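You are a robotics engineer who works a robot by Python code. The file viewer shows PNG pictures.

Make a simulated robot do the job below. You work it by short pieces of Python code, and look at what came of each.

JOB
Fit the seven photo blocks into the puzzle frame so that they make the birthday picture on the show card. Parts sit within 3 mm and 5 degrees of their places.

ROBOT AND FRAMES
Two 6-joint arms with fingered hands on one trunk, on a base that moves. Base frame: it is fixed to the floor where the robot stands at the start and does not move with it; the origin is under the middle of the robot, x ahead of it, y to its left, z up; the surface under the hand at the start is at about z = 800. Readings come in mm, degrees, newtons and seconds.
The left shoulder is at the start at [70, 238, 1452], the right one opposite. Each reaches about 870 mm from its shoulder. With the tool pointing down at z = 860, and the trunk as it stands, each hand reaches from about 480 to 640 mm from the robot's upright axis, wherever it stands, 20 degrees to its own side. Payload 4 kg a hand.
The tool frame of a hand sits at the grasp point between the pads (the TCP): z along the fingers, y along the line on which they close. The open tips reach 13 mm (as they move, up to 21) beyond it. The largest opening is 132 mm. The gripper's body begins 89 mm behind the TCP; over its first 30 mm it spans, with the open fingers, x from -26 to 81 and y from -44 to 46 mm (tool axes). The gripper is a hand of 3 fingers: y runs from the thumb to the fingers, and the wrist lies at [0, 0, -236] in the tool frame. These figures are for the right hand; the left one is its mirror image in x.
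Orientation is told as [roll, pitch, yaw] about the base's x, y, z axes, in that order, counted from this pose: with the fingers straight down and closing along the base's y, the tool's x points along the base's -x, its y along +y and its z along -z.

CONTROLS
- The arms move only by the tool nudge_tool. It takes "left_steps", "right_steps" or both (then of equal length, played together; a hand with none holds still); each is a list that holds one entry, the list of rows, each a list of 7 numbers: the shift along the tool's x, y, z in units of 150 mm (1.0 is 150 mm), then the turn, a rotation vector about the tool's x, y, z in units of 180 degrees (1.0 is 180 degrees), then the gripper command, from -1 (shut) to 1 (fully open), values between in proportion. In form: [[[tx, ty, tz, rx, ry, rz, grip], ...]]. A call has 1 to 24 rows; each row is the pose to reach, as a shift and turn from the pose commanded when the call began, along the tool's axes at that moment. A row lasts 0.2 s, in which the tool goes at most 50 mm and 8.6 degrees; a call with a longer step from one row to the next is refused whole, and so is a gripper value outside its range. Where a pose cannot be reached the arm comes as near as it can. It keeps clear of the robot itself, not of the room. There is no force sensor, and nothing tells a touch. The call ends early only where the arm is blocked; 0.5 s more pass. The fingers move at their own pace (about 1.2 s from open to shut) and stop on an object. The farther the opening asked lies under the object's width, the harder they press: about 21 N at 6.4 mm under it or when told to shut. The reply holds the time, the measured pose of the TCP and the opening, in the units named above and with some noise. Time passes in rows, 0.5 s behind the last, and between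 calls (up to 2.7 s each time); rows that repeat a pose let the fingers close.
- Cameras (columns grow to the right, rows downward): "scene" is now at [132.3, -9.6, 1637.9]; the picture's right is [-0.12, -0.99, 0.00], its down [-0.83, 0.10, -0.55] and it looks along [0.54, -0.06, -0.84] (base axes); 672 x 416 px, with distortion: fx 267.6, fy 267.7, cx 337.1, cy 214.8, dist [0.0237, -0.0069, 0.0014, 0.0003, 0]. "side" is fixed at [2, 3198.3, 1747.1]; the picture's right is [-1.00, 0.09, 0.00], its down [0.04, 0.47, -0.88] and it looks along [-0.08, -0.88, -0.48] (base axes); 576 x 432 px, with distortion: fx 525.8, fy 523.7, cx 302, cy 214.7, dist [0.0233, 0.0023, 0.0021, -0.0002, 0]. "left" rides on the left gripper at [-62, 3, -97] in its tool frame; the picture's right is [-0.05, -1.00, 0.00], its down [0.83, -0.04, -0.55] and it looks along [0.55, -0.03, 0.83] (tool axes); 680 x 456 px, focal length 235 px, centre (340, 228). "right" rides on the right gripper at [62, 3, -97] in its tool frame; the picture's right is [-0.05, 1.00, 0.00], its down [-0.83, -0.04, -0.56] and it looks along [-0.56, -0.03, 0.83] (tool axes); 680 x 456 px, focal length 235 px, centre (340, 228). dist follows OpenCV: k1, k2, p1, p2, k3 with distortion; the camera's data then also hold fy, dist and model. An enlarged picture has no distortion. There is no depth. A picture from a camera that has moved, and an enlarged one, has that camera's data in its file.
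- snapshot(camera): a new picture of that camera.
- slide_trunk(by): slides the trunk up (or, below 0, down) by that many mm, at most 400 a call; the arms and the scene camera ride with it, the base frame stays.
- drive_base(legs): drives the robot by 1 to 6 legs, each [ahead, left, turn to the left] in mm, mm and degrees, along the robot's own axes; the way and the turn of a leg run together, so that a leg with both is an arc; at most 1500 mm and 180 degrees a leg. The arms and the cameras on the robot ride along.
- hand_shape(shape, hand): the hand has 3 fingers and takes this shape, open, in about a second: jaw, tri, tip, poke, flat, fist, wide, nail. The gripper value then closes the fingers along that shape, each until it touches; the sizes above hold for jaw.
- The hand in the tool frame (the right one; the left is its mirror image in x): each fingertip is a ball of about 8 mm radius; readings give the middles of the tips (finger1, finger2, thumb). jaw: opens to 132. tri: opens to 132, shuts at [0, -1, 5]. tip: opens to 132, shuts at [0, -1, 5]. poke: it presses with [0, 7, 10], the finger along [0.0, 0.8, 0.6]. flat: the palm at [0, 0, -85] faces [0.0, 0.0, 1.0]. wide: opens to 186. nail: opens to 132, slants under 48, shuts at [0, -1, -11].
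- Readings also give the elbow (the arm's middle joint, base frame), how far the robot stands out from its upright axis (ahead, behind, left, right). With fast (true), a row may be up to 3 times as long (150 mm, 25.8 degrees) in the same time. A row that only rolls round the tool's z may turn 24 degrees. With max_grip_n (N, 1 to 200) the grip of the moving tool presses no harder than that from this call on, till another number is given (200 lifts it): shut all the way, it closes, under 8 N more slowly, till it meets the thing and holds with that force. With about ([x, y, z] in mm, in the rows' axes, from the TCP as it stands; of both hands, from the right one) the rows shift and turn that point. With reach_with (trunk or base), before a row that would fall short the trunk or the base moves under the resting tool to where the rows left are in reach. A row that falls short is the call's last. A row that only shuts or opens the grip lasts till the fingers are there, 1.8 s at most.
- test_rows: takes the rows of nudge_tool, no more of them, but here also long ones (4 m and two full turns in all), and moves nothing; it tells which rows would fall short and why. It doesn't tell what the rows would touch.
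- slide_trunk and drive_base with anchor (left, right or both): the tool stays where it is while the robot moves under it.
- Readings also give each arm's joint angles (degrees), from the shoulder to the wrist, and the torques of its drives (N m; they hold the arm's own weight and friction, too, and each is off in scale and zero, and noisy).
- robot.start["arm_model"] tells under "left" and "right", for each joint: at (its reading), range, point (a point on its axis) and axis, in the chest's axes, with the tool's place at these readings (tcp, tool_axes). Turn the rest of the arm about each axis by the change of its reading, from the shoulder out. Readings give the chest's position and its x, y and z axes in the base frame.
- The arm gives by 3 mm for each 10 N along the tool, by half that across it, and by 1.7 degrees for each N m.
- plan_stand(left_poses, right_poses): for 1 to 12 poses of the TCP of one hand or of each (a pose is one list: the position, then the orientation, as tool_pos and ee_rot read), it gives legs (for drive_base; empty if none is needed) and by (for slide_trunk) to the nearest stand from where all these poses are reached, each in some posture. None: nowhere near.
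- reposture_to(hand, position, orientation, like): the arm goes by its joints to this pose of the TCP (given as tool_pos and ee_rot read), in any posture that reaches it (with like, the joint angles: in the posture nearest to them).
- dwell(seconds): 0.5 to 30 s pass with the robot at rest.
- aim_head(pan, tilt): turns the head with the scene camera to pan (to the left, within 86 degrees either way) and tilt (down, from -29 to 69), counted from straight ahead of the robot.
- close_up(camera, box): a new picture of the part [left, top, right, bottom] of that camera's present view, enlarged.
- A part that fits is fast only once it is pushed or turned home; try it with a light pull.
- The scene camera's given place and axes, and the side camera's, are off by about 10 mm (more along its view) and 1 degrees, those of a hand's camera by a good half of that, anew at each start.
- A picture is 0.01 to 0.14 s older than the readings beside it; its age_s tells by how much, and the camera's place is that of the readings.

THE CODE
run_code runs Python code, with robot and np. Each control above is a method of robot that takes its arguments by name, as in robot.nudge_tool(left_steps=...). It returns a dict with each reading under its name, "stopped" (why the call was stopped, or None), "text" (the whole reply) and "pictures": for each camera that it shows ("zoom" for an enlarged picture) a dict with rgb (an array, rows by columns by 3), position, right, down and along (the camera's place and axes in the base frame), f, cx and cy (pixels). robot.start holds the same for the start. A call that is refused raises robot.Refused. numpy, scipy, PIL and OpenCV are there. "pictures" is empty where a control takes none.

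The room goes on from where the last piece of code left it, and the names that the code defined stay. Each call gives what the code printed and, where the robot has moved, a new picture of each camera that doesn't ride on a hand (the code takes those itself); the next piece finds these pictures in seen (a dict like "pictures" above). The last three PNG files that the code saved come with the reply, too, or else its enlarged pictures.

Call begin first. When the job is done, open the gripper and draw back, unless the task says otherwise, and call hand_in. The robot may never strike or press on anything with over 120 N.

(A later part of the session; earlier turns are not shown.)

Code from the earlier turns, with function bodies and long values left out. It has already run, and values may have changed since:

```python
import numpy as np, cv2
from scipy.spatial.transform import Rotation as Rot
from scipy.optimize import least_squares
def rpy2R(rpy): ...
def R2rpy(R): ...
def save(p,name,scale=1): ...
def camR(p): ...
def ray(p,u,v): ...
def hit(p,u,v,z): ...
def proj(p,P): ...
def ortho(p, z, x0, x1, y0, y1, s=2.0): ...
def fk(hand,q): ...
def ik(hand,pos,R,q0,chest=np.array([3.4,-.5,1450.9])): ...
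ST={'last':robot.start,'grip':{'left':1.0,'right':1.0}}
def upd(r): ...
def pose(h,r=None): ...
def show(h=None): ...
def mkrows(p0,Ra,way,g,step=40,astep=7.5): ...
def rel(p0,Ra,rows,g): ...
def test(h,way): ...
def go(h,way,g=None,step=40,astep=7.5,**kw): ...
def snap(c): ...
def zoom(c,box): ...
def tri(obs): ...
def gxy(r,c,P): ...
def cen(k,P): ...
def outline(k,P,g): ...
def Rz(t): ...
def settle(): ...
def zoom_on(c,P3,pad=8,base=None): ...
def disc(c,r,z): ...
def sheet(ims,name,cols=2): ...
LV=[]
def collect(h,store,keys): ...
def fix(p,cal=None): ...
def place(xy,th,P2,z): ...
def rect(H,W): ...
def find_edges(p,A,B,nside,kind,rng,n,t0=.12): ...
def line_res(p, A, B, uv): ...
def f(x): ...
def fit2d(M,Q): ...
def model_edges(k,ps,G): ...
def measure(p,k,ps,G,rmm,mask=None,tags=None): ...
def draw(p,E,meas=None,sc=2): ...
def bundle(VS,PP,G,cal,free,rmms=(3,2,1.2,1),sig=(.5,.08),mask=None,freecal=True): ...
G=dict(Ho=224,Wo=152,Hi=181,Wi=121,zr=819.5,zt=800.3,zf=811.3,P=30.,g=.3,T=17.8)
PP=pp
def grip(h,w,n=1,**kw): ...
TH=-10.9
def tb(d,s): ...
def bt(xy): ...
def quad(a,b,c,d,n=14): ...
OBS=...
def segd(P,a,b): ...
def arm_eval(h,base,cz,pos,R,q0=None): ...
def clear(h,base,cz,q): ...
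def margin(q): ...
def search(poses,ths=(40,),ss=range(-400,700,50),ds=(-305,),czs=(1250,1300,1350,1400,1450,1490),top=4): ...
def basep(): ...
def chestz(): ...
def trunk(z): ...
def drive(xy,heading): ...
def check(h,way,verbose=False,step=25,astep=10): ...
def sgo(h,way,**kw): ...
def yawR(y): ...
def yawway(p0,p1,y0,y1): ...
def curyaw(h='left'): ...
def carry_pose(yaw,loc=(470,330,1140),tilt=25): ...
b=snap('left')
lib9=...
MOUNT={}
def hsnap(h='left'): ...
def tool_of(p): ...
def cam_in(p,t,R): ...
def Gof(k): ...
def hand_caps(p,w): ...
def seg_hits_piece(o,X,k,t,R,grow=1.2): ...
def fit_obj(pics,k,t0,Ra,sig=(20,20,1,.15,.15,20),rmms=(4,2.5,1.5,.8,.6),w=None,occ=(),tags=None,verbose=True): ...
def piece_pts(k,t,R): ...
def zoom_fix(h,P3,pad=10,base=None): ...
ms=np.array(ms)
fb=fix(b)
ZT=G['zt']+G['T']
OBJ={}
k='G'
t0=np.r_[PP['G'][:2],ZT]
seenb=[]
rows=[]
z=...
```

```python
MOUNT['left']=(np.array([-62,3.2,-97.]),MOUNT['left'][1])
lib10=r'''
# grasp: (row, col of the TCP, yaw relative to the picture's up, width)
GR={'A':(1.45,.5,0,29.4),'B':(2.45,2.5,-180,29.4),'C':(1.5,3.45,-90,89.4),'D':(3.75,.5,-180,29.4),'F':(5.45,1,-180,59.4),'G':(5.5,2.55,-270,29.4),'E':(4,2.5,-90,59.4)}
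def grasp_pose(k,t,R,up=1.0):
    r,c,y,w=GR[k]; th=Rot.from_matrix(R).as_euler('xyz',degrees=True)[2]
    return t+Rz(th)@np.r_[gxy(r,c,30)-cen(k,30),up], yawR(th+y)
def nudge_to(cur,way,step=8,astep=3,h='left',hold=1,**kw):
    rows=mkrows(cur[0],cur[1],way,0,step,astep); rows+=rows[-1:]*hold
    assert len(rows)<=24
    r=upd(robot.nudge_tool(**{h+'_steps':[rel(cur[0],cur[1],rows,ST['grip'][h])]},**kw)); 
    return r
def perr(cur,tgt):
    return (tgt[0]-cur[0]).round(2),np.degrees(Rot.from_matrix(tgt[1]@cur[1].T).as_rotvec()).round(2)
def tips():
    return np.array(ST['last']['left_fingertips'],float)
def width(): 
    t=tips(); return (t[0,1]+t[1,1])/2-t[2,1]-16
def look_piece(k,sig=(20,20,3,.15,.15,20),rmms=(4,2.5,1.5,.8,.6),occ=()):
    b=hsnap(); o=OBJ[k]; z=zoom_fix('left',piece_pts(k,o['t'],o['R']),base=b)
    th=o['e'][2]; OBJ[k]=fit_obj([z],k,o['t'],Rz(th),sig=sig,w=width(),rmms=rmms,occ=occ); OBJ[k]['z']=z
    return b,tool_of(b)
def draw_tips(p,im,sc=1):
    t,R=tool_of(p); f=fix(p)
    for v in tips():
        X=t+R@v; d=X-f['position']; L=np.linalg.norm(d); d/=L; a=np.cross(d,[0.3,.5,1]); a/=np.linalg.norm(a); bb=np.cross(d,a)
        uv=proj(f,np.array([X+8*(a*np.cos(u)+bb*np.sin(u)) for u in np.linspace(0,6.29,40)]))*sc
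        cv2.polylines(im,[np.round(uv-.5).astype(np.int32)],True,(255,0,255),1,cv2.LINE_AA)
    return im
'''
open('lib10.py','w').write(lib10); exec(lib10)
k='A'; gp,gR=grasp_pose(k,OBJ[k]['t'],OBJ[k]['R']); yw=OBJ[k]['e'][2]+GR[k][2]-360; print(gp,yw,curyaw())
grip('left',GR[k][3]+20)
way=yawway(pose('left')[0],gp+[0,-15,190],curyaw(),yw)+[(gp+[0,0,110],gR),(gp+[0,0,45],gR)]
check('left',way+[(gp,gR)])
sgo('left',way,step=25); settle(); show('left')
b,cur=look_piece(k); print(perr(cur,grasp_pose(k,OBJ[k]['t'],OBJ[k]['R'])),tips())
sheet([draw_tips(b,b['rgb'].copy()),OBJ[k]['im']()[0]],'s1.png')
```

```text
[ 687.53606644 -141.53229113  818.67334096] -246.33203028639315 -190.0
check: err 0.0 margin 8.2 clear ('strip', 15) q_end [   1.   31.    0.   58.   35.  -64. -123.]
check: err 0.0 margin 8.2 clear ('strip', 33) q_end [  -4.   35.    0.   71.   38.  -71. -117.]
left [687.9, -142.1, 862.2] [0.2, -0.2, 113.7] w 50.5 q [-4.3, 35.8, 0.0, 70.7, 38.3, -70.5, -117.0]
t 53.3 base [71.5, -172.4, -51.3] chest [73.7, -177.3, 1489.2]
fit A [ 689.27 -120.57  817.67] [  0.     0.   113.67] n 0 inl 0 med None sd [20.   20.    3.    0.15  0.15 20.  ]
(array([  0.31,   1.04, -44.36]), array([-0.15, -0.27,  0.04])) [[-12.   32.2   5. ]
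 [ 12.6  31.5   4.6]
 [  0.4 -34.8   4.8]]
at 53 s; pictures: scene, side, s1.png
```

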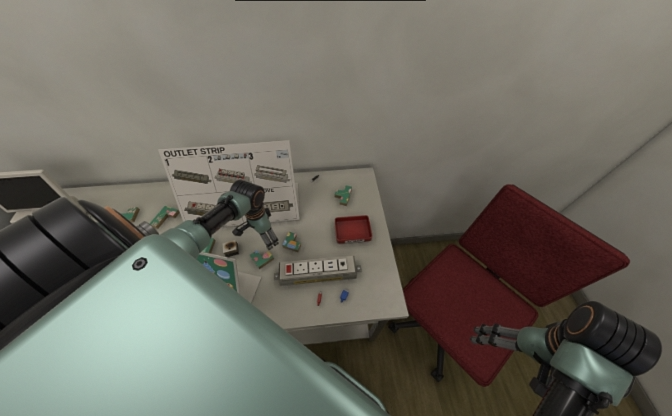

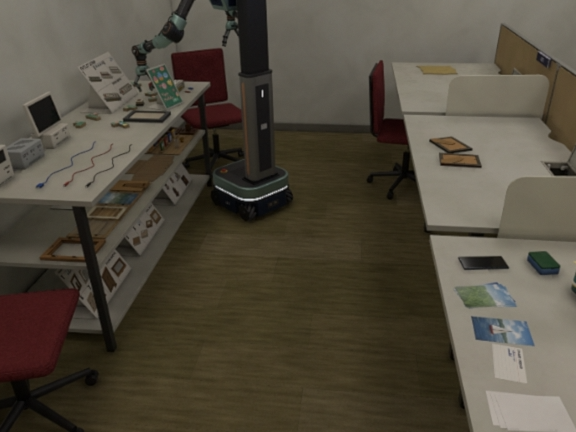

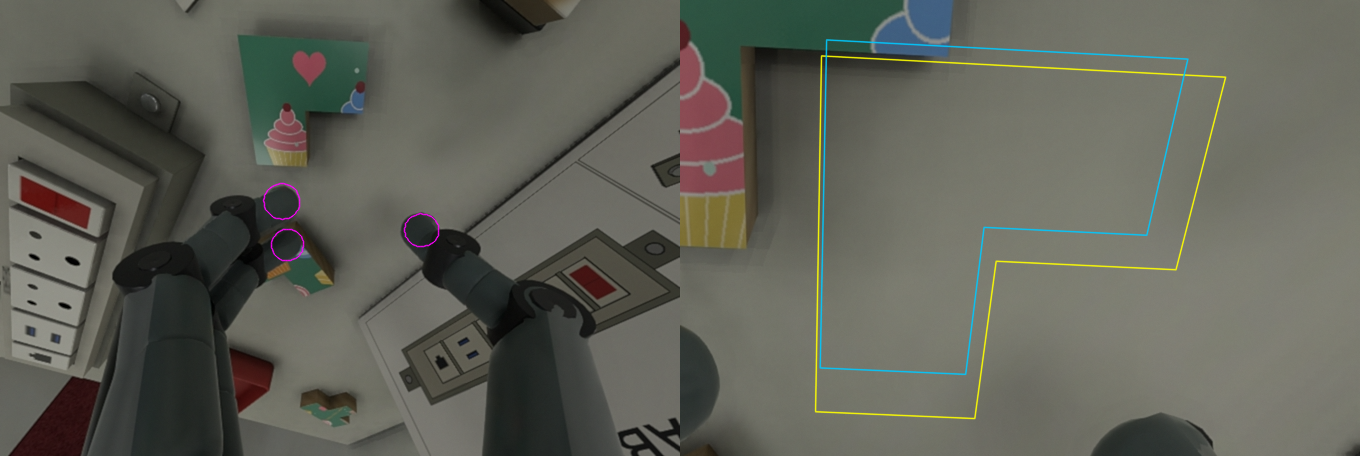

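```python
settle(); b=hsnap(); fb=fix(b)
m={0:(238,35),1:(257,164),2:(307,166),4:(363,113),5:(367,43)}
ps_=fit2d(outline('A',30,.3)[list(m)],np.array([hit(fb,u,v,ZT)[:2] for u,v in m.values()])); print(ps_)
oldA=OBJ['A']['t'].copy()
OBJ['A']=dict(t=np.r_[ps_[:2],ZT],R=Rz(ps_[2]),e=np.array([0,0,ps_[2]]))
b,cur=look_piece('A'); print('moved',OBJ['A']['t']-oldA)
zB=zoom_fix('left',piece_pts('B',OBJ['B']['t'],OBJ['B']['R']),base=b); fB=fit_obj([zB],'B',OBJ['B']['t'],OBJ['B']['R'],w=width())
zz=zoom('scene',[190,210,330,297])
sheet([b,OBJ['A']['im']()[0],fB['im']()[0],zz],'s1.png')
for n,(u,v,z_) in dict(strip_bot=(205,155,801),strip_top=(157,181,840),strip_top2=(10,103,840),tab=(180,95,803),tab2=(135,73,803),plate=(186,11,803)).items(): print(n,hit(fb,u,v,z_).round())
print(grasp_pose('A',OBJ['A']['t'],OBJ['A']['R'])[0])
```

```text
[ 639.35283485 -109.29845852  113.85572732]
fit A [ 639.56 -109.35  818.29] [-4.0000e-02 -1.0000e-02  1.1367e+02] n 37 inl 37 med 0.018 sd [0.04 0.03 0.13 0.14 0.14 0.08]
moved [-49.70585729  11.22469011   0.62109183]
fit B [ 673.13 -223.28  817.88] [-1.0000e-02 -5.0000e-02  1.4525e+02] n 27 inl 27 med 0.01 sd [0.15 0.38 0.4  0.13 0.14 0.25]
strip_bot [ 596. -168.  801.]
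strip_top [ 591. -172.  840.]
strip_top2 [ 532. -162.  840.]
tab [ 579. -138.  803.]
tab2 [ 556. -138.  803.]
plate [ 578. -100.  803.]
[ 637.82941318 -130.30753521  819.29443278]
at 54 s; pictures: scene, side, s1.png
```

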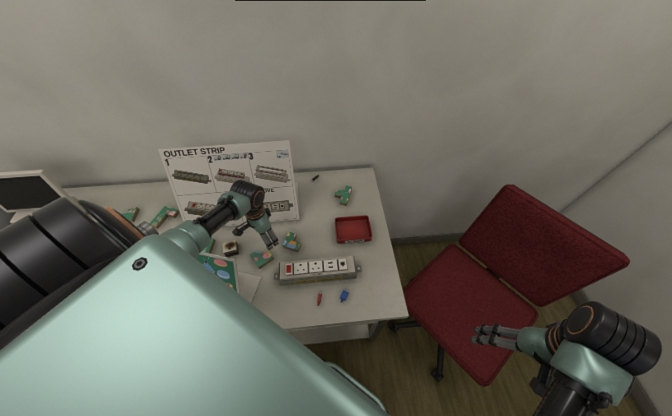

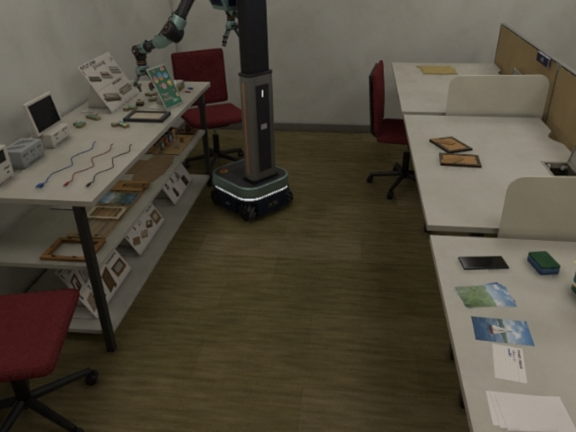

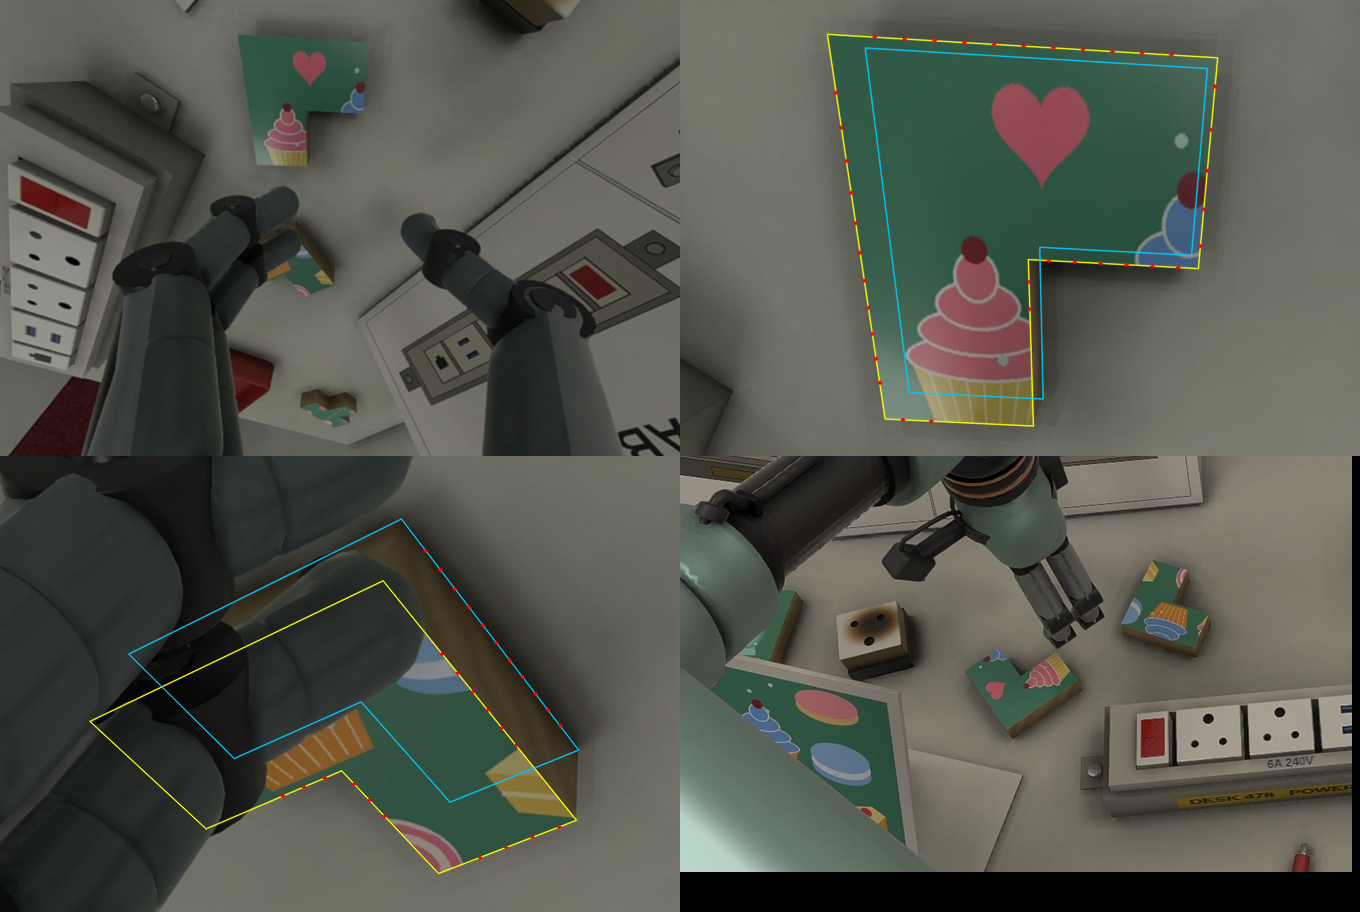

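```python
OBS['strip']=quad((591,-172,843),(545,-410,843),(485,-398,843),(532,-162,843),12)
OBS['gusset']=quad((610,-18,803),(500,42,803),(565,6,990),(565,6,990),10)
OBS['module']=quad((680,-38,836),(725,-42,836),(730,6,836),(685,10,836),6)
GR['A']=(.5,1.45,-90,29.4)
k='A'; gp,gR=grasp_pose(k,OBJ[k]['t'],OBJ[k]['R']); yw=OBJ[k]['e'][2]+GR[k][2]; print(gp,yw,curyaw())
p0,Rc=pose('left'); up=np.array([690,-145,930.])
way=[(up,Rc)]+yawway(up,up,curyaw(),yw)+[(gp+[0,0,90],gR),(gp+[0,0,45],gR)]
check('left',way+[(gp,gR)])
sgo('left',way,step=25); settle(); show('left')
b,cur=look_piece(k); print(perr(cur,grasp_pose(k,OBJ[k]['t'],OBJ[k]['R'])),tips())
sheet([draw_tips(b,b['rgb'].copy()),OBJ[k]['im']()[0],zoom('scene',[190,200,330,287])],'s1.png')
```

```text
[652.4927018  -92.76438714 819.29443278] 23.665793699494543 -246.3
check: err 0.0 margin 7.1 clear ('card', 10) q_end [-12.  35.   0.  69.  40. -62. 151.]
check: err 0.0 margin 7.1 clear ('gusset', 22) q_end [-17.  41.   0.  80.  44. -66. 158.]
left [653.7, -93.0, 865.4] [-0.3, 0.0, 23.7] w 50.5 q [-18.4, 42.2, 0.0, 81.0, 44.7, -64.8, 158.3]
t 65.6 base [71.5, -172.4, -51.3] chest [73.6, -177.1, 1489.2]
fit A [ 639.55 -106.67  817.83] [-7.0000e-02 -1.0000e-02  1.1365e+02] n 46 inl 46 med 0.025 sd [0.1  0.05 0.19 0.13 0.13 0.11]
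(array([  0.55,   0.34, -47.26]), array([ 0.1 ,  0.06, -0.06])) [[-12.   32.2   5. ]
 [ 12.6  31.5   4.6]
 [  0.4 -34.8   4.8]]
at 66 s; pictures: scene, side, s1.png
```

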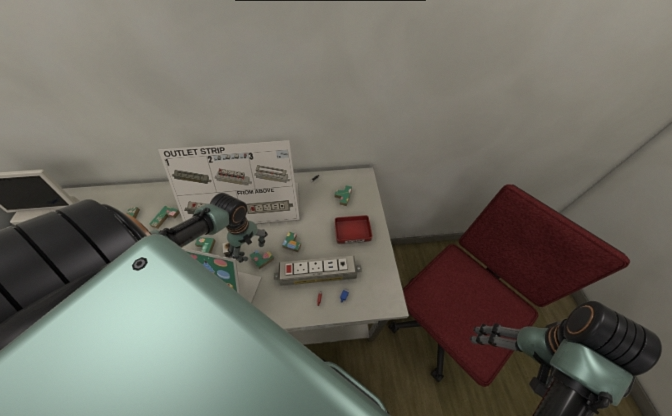

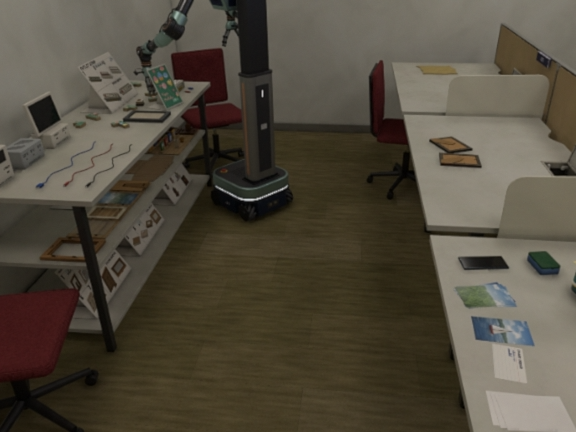

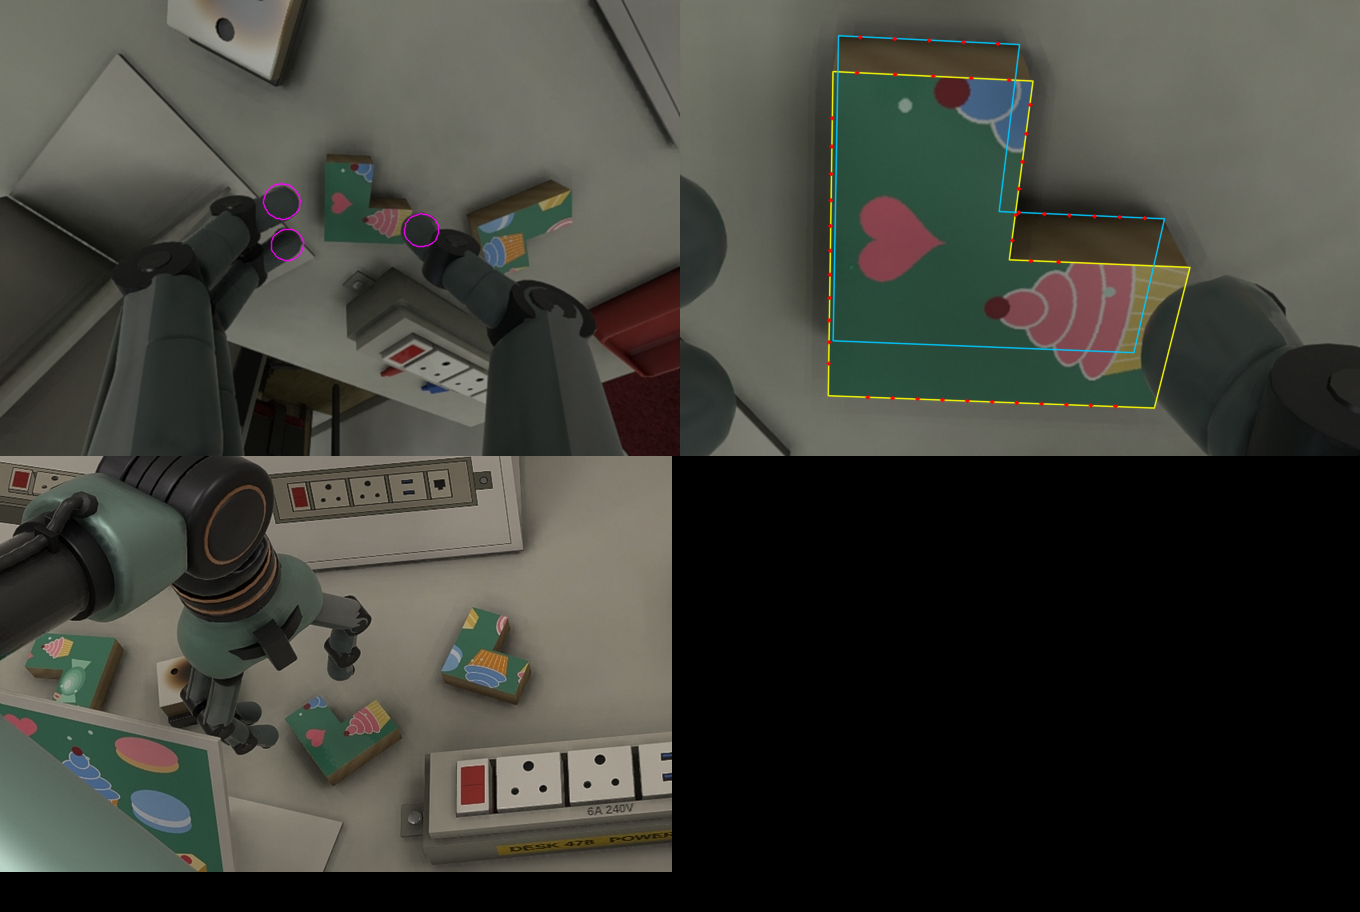

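```python
z=zoom('side',[110,10,206,112]); save(z,'z.png',2)
q=ST['last']['left_joint angles']; t_,Rt_,pts=fk('left',q); Rb=Rz(basep()[2]); ch=np.array(ST['last']['chest position'])
print([ (Rb@p+ch).round() for p in pts[3:6]], ST['last']['left_elbow'])
zq=zoom('scene',[160,170,300,300])
save(zq,'z2.png',2)
```

```text
[array([ 440.,   90., 1255.]), array([ 514.,   47., 1193.]), array([ 652.,  -90., 1103.])] [438.0, 90.2, 1255.9]
at 66 s; pictures: z.png, z2.png
```

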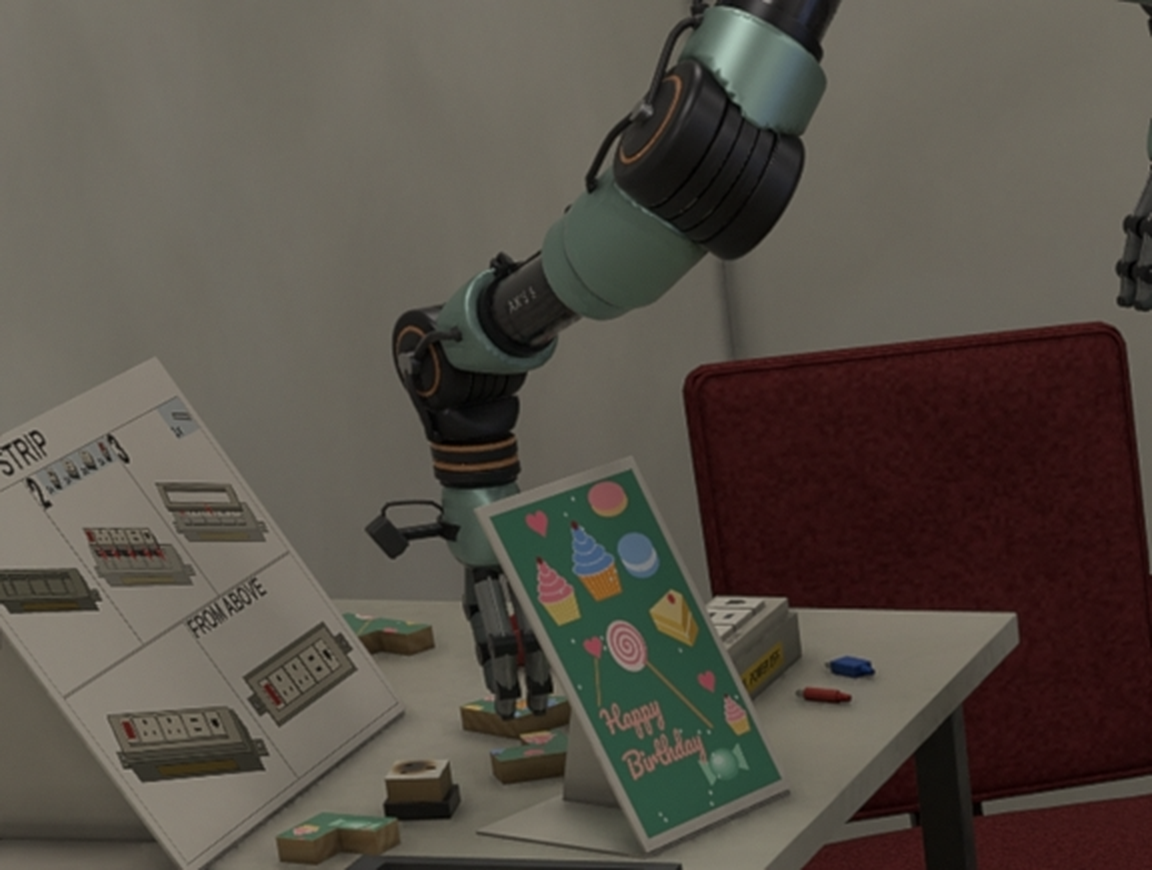

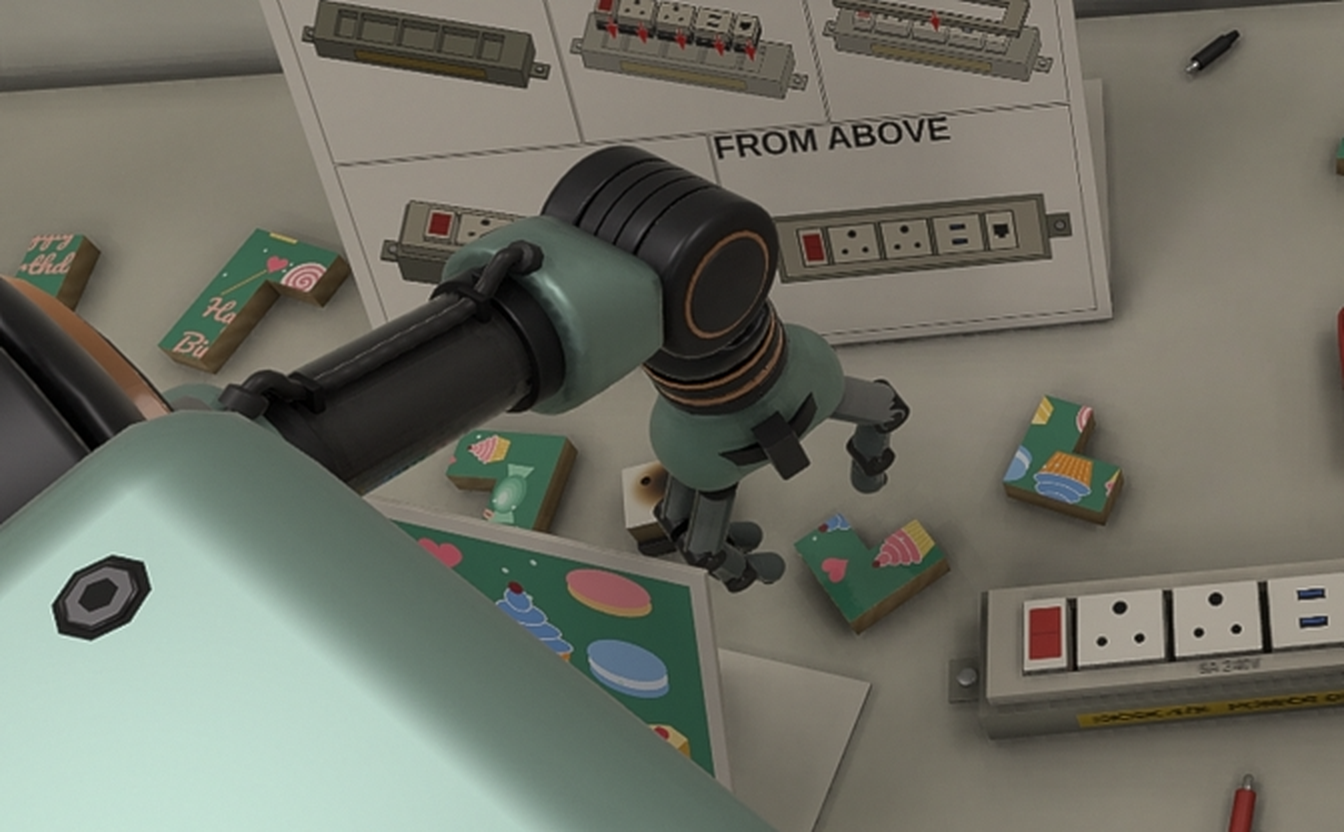

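```python
def to_grasp(k,dz=0,up=1.0,step=10):
    global b,cur
    gp,gR=grasp_pose(k,OBJ[k]['t'],OBJ[k]['R'],up)
    nudge_to(cur,[(gp+[0,0,dz],gR)],step=step); settle()
    b,cur=look_piece(k); print('to go',perr(cur,grasp_pose(k,OBJ[k]['t'],OBJ[k]['R'],up)),'chest',chestz())
to_grasp('A',16)
to_grasp('A',0,step=5)
sheet([draw_tips(b,b['rgb'].copy()),OBJ[k]['im']()[0],zoom('scene',[225,225,305,275]),zoom('side',[110,50,206,122])],'s1.png')
```

```text
fit A [ 639.94 -106.72  817.24] [-1.2000e-01 -3.0000e-02  1.1362e+02] n 45 inl 45 med 0.02 sd [0.09 0.05 0.13 0.12 0.11 0.09]
to go (array([ -0.63,   0.8 , -15.7 ]), array([ 0.12,  0.12, -0.07])) chest 1489.2
fit A [ 640.41 -107.97  818.1 ] [-8.0000e-02  0.0000e+00  1.1358e+02] n 42 inl 42 med 0.025 sd [0.09 0.06 0.12 0.11 0.11 0.09]
to go (array([ 0.53, -0.61,  0.44]), array([-0.09, -0.1 ,  0.29])) chest 1489.2
at 69 s; pictures: scene, side, s1.png
```

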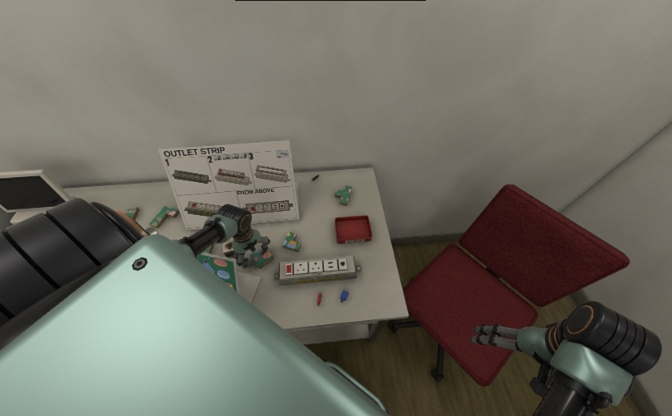

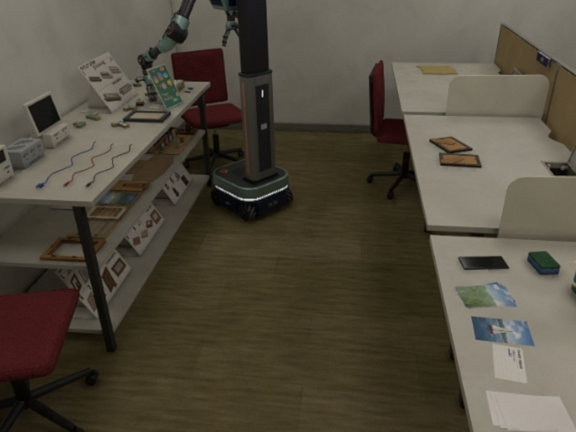

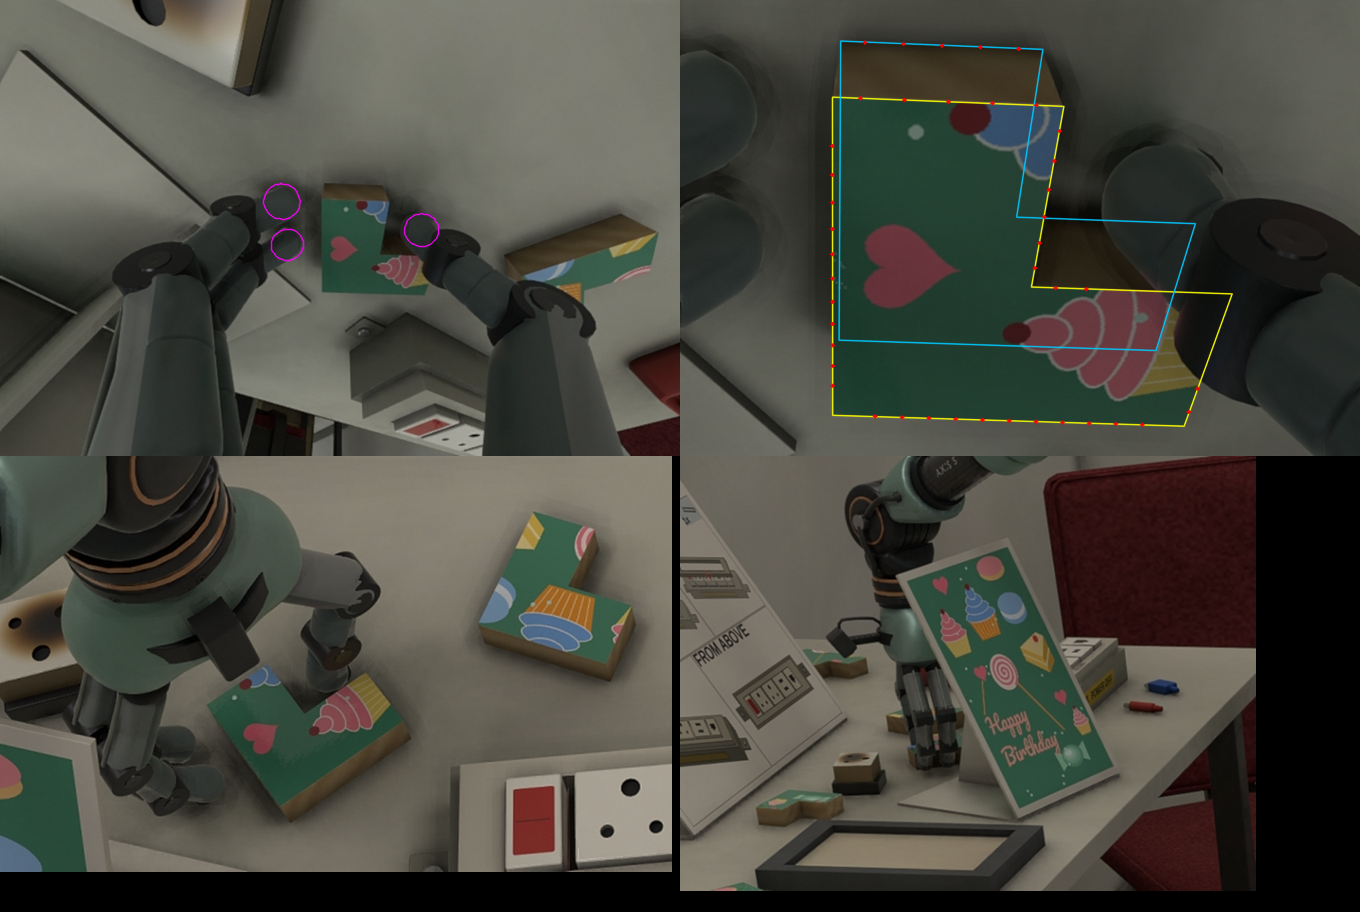

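```python
HELD={}
def in_hand(k,b=None,first=False,verbose=True):
    b=b or hsnap(); t,R=tool_of(b)
    ht,hR=HELD[k]; t0=t+R@ht; Ra=R@hR
    z=zoom_fix('left',piece_pts(k,t0,Ra),base=b)
    f=fit_obj([z],k,t0,Ra,sig=(10,10,5,3,3,10),rmms=(3,2,1.2,.8,.5) if first else (1.5,.8,.5),w=width(),verbose=False)
    HELD[k]=(R.T@(f['t']-t),R.T@f['R'])
    nom=yawR(GR[k][2]).T
    if verbose: print('in hand',k,HELD[k][0].round(2),'rot(tool axes)',np.degrees(Rot.from_matrix(HELD[k][1]@nom.T).as_rotvec()).round(2),'n',f['n'],f['inl'],'sd',f['sd'].round(2))
    return f
def close_on(k,N=10):
    HELD[k]=(cur[1].T@(OBJ[k]['t']-cur[0]),cur[1].T@OBJ[k]['R'])
    r=grip('left',0,max_grip_n=N); settle(); print('width',ST['last']['left_grip_width'],tips().tolist())
    return in_hand(k,first=True)
f1=close_on('A')
b=hsnap(); cur=tool_of(b)
nudge_to(cur,[(cur[0]+[0,0,16],cur[1]),(cur[0]+[6,-6,45],cur[1])],step=8); settle(); print('width',ST['last']['left_grip_width'],tips().tolist())
f2=in_hand('A',first=True); b=hsnap()
sheet([f1['im']()[0],f2['im']()[0],draw_tips(b,b['rgb'].copy()),zoom('scene',[225,215,305,265])],'s1.png')
```

```text
width 26.4 [[-11.7, 20.1, 5.2], [11.4, 20.2, 4.8], [-0.1, -21.5, 5.0]]
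in hand A [ 18.15 -10.36   0.34] rot(tool axes) [ 0.57 -0.3  -0.85] n 32 32 sd [0.16 0.08 0.22 0.2  0.23 0.15]
width 26.3 [[-11.7, 20.1, 5.2], [11.4, 20.2, 4.8], [-0.1, -21.5, 5.0]]
in hand A [ 18.32 -10.38   0.68] rot(tool axes) [ 0.71 -0.58 -0.81] n 32 32 sd [0.16 0.08 0.22 0.2  0.23 0.15]
at 74 s; pictures: scene, side, s1.png
```

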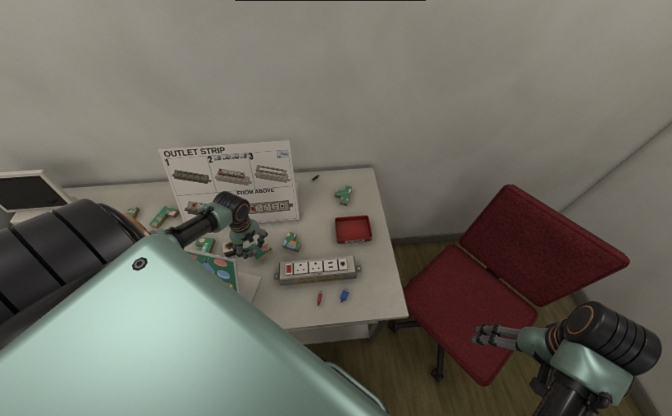

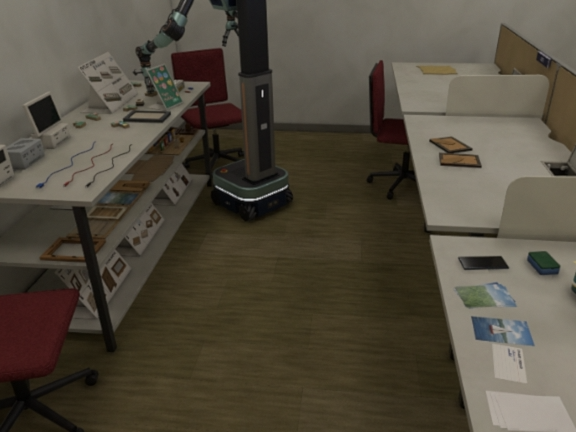

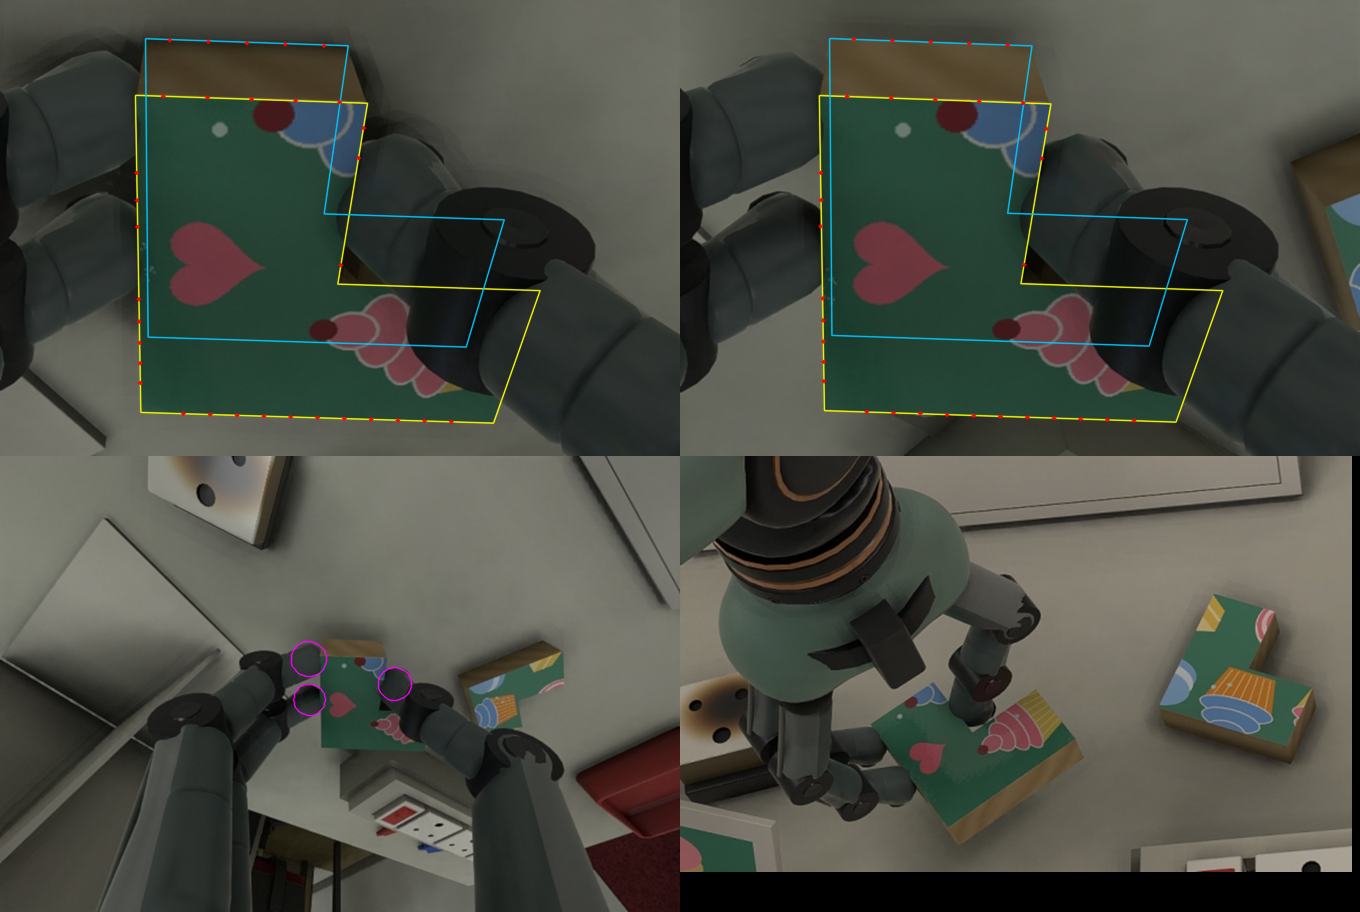

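```python
p0,Rc=pose('left'); up=np.array([685,-150,950.])
way=[(up,Rc)]+yawway(up,[660,-190,1050],curyaw(),-116)+[carry_pose(-116)]
sgo('left',way,step=25); show('left'); in_hand('A')
STAND=(tb(-330,220),TH-25)
drive(*STAND); show(); in_hand('A')
upd(robot.aim_head(pan=30,tilt=62))
```

```text
check: err 0.0 margin 7.8 clear ('gusset', 45) q_end [ -1.  35.   0. 126.  31. -94.  45.]
left [620.8, -332.7, 1142.6] [23.0, -10.6, -118.3] w 26.3 q [-2.4, 37.4, 0.0, 127.3, 32.7, -93.2, 46.8]
t 82.0 base [71.5, -172.4, -51.3] chest [73.5, -177.4, 1489.2]
in hand A [ 18.28 -10.53   0.71] rot(tool axes) [ 0.25 -0.36 -0.84] n 32 32 sd [0.15 0.08 0.25 0.17 0.27 0.12]
base [137.4 280.8 -35.8] d,s [-333.  222.]
left [707.0, 277.0, 1140.8] [23.1, -10.6, -102.8] w 26.3 q [-2.5, 37.5, 0.0, 127.3, 32.9, -93.1, 46.8]
right [327.7, -122.4, 1043.9] [-0.1, 0.0, -35.9] w 131.8 q [-1.1, -6.0, 0.0, 116.7, -6.6, -115.3, -93.0]
t 86.8 base [137.4, 280.8, -35.8] chest [139.0, 280.7, 1490.2]
in hand A [ 18.35 -10.5    0.85] rot(tool axes) [ 0.39 -0.36 -0.9 ] n 32 32 sd [0.13 0.12 0.25 0.19 0.26 0.13]
at 88 s; pictures: scene, side, 157_zoom.png, 161_zoom.png
```

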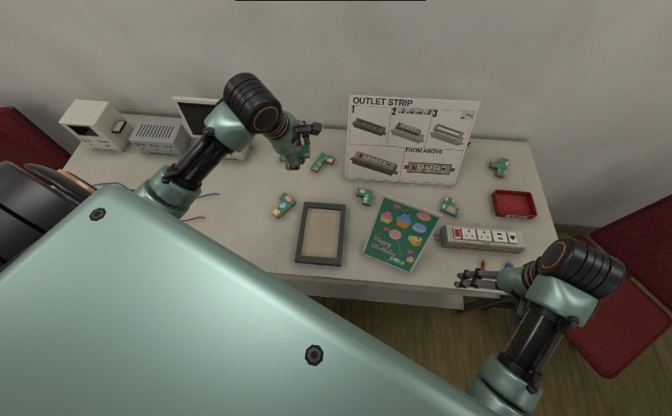

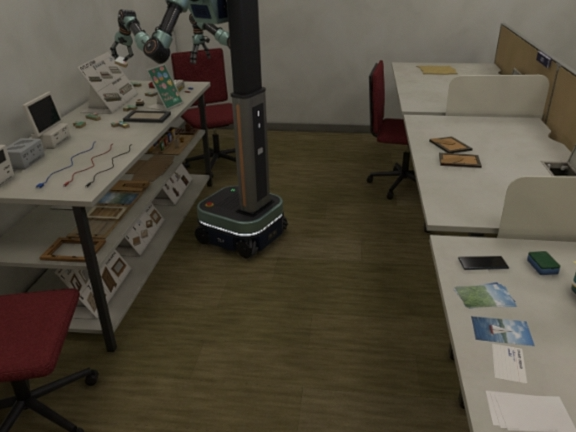

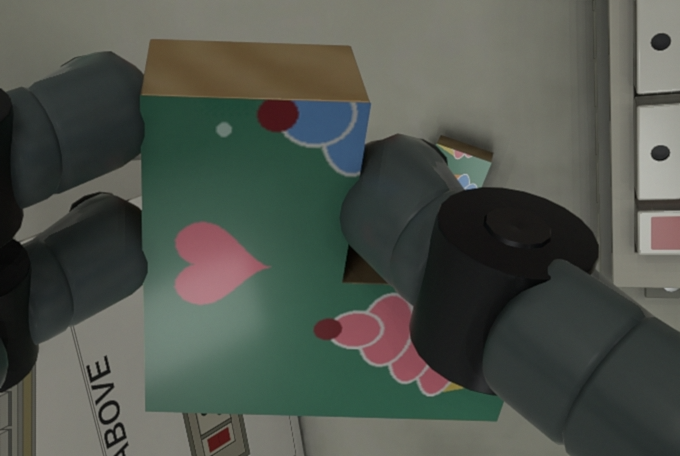

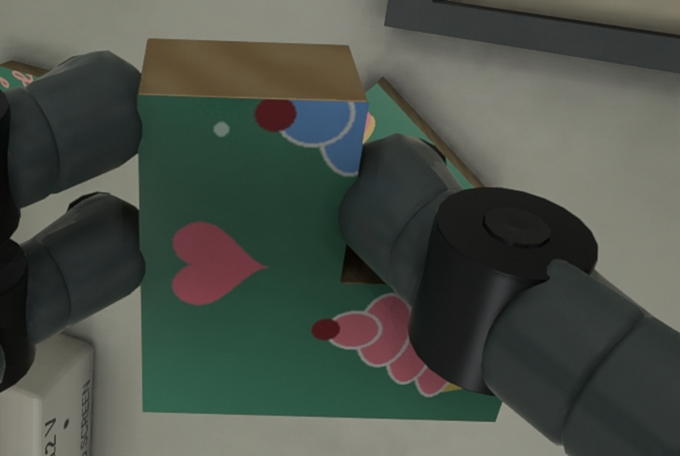

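```python
lib11=r'''
PLACED={}
def zin(): return G['zf']-G['zr']+G['T']
def slot(k,off=(0,0,0),rz=0):
    F=OBJ['fr']; return F['t']+F['R']@(np.r_[cen(k,30),zin()]+np.array(off,float)), F['R']@Rz(rz)
def tcp_for(k,off,rz=0):
    t,R=slot(k,off,rz); ht,hR=HELD[k]; Rt=R@hR.T
    return t-Rt@ht, Rt
def rel_frame(k,t,R):
    F=OBJ['fr']; o=F['R'].T@(t-F['t'])-np.r_[cen(k,30),zin()]
    return o, Rot.from_matrix(F['R'].T@R).as_euler('xyz',degrees=True)
def placed_occ(skip=None): return [(j,*slot(j,np.r_[v[:2],0],v[2])) for j,v in PLACED.items() if j!=skip]
def frame_zooms(b,n=2):
    F=OBJ['fr']; fb=fix(b); H,W=b['rgb'].shape[:2]
    P=np.array([[x,y,0] for x in np.linspace(-112,112,15) for y in np.linspace(-76,76,11)])@F['R'].T+F['t']
    P=P[((P-fb['position'])@camR(fb))[:,2]>20]; uv=proj(fb,P); uv=uv[(uv[:,0]>-20)&(uv[:,0]<W+20)&(uv[:,1]>-20)&(uv[:,1]<H+20)]
    lo=np.maximum(uv.min(0)-12,0); hi=np.minimum(uv.max(0)+12,[W,H]); w=min(W,max((hi-lo)[0],(hi-lo)[1]*W/H)); h=w*H/W
    l=np.clip((lo[0]+hi[0]-w)/2,0,W-w); t=np.clip((lo[1]+hi[1]-h)/2,0,H-h); out=[]
    for i in range(n):
        for j in range(n):
            z=zoom(b['cam'],[l+w*j/n,t+h*i/n,l+w*(j+1)/n,t+h*(i+1)/n]); z['cam']=b['cam']; z['base']=b; out.append(z)
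    return out
def look_frame(b,occ=(),rmms=(3,1.5,.8,.5),verbose=True):
    F=OBJ['fr']; zs=frame_zooms(b)
    OBJ['fr']=fit_obj(zs,'fr',F['t'],Rz(F['e'][2]),sig=(20,20,3,.15,.15,10),rmms=rmms,w=width(),occ=list(occ)+placed_occ(),verbose=verbose)
    return OBJ['fr']
def corners_gap(k,o,e):
    # gaps of the block's bottom outline to the four walls: top,bottom,left,right
    R=Rot.from_euler('xyz',e,degrees=True).as_matrix(); ol=outline(k,30,G['g'])
    P=np.c_[ol,np.full(len(ol),-G['T'])]@R.T+np.r_[cen(k,30),zin()]+o
    return dict(top=round(G['Hi']/2-P[:,0].max(),2),bot=round(G['Hi']/2+P[:,0].min(),2),left=round(G['Wi']/2-P[:,1].max(),2),right=round(G['Wi']/2+P[:,1].min(),2),zlow=round(P[:,2].min(),2),zhigh=round(P[:,2].max(),2))
def look_place(k,rmms=(3,1.5,.8,.5)):
    global b,cur,fh,REL
    b=hsnap(); cur=tool_of(b); fh=in_hand(k,b)
    look_frame(b,[(k,fh['t'],fh['R'])],rmms)
    REL=rel_frame(k,fh['t'],fh['R']); print('  block off its place',REL[0].round(2),'tilt/turn',REL[1].round(2),{a:float(v) for a,v in corners_gap(k,*REL).items()})
    return REL
'''
open('lib11.py','w').write(lib11); exec(lib11)
OBJ['fr']=dict(t=np.array([622.84,248.99,819.5]),R=Rz(-10.94),e=np.array([0,0,-10.94]))
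k='A'
tp,tR=tcp_for(k,(-5,-5,35))
sgo('left',[(tp+[0,0,150],tR),(tp,tR)],step=25); settle(); show('left')
look_place(k,(8,5,3,1.5,.8,.5))
sheet(OBJ['fr']['im']()+[b,fh['im']()[0]],'s1.png')
```

```text
check: err 0.0 margin 8.3 clear ('card', 102) q_end [ 12.   7.   0.  68.   7. -80.  21.]
left [693.6, 247.8, 863.7] [0.3, 0.2, -101.8] w 26.3 q [11.7, 7.4, 0.0, 68.2, 7.1, -80.0, 21.3]
t 91.3 base [137.4, 280.8, -35.8] chest [137.9, 278.4, 1490.2]
in hand A [ 18.31 -10.38   0.64] rot(tool axes) [ 0.09 -0.45 -0.84] n 32 32 sd [0.06 0.17 0.22 0.18 0.24 0.15]
fit fr [623.79 247.52 820.44] [ -0.19  -0.35 -10.91] n 109 inl 109 med 0.016 sd [0.07 0.04 0.1  0.05 0.09 0.04]
  block off its place [-5.62 -4.52 34.07] tilt/turn [-0.15  0.25 -0.08] {'top': 6.46, 'bot': 115.1, 'left': 5.32, 'right': 56.2, 'zlow': 25.7, 'zhigh': 26.04}
at 91 s; pictures: scene, side, s1.png
```

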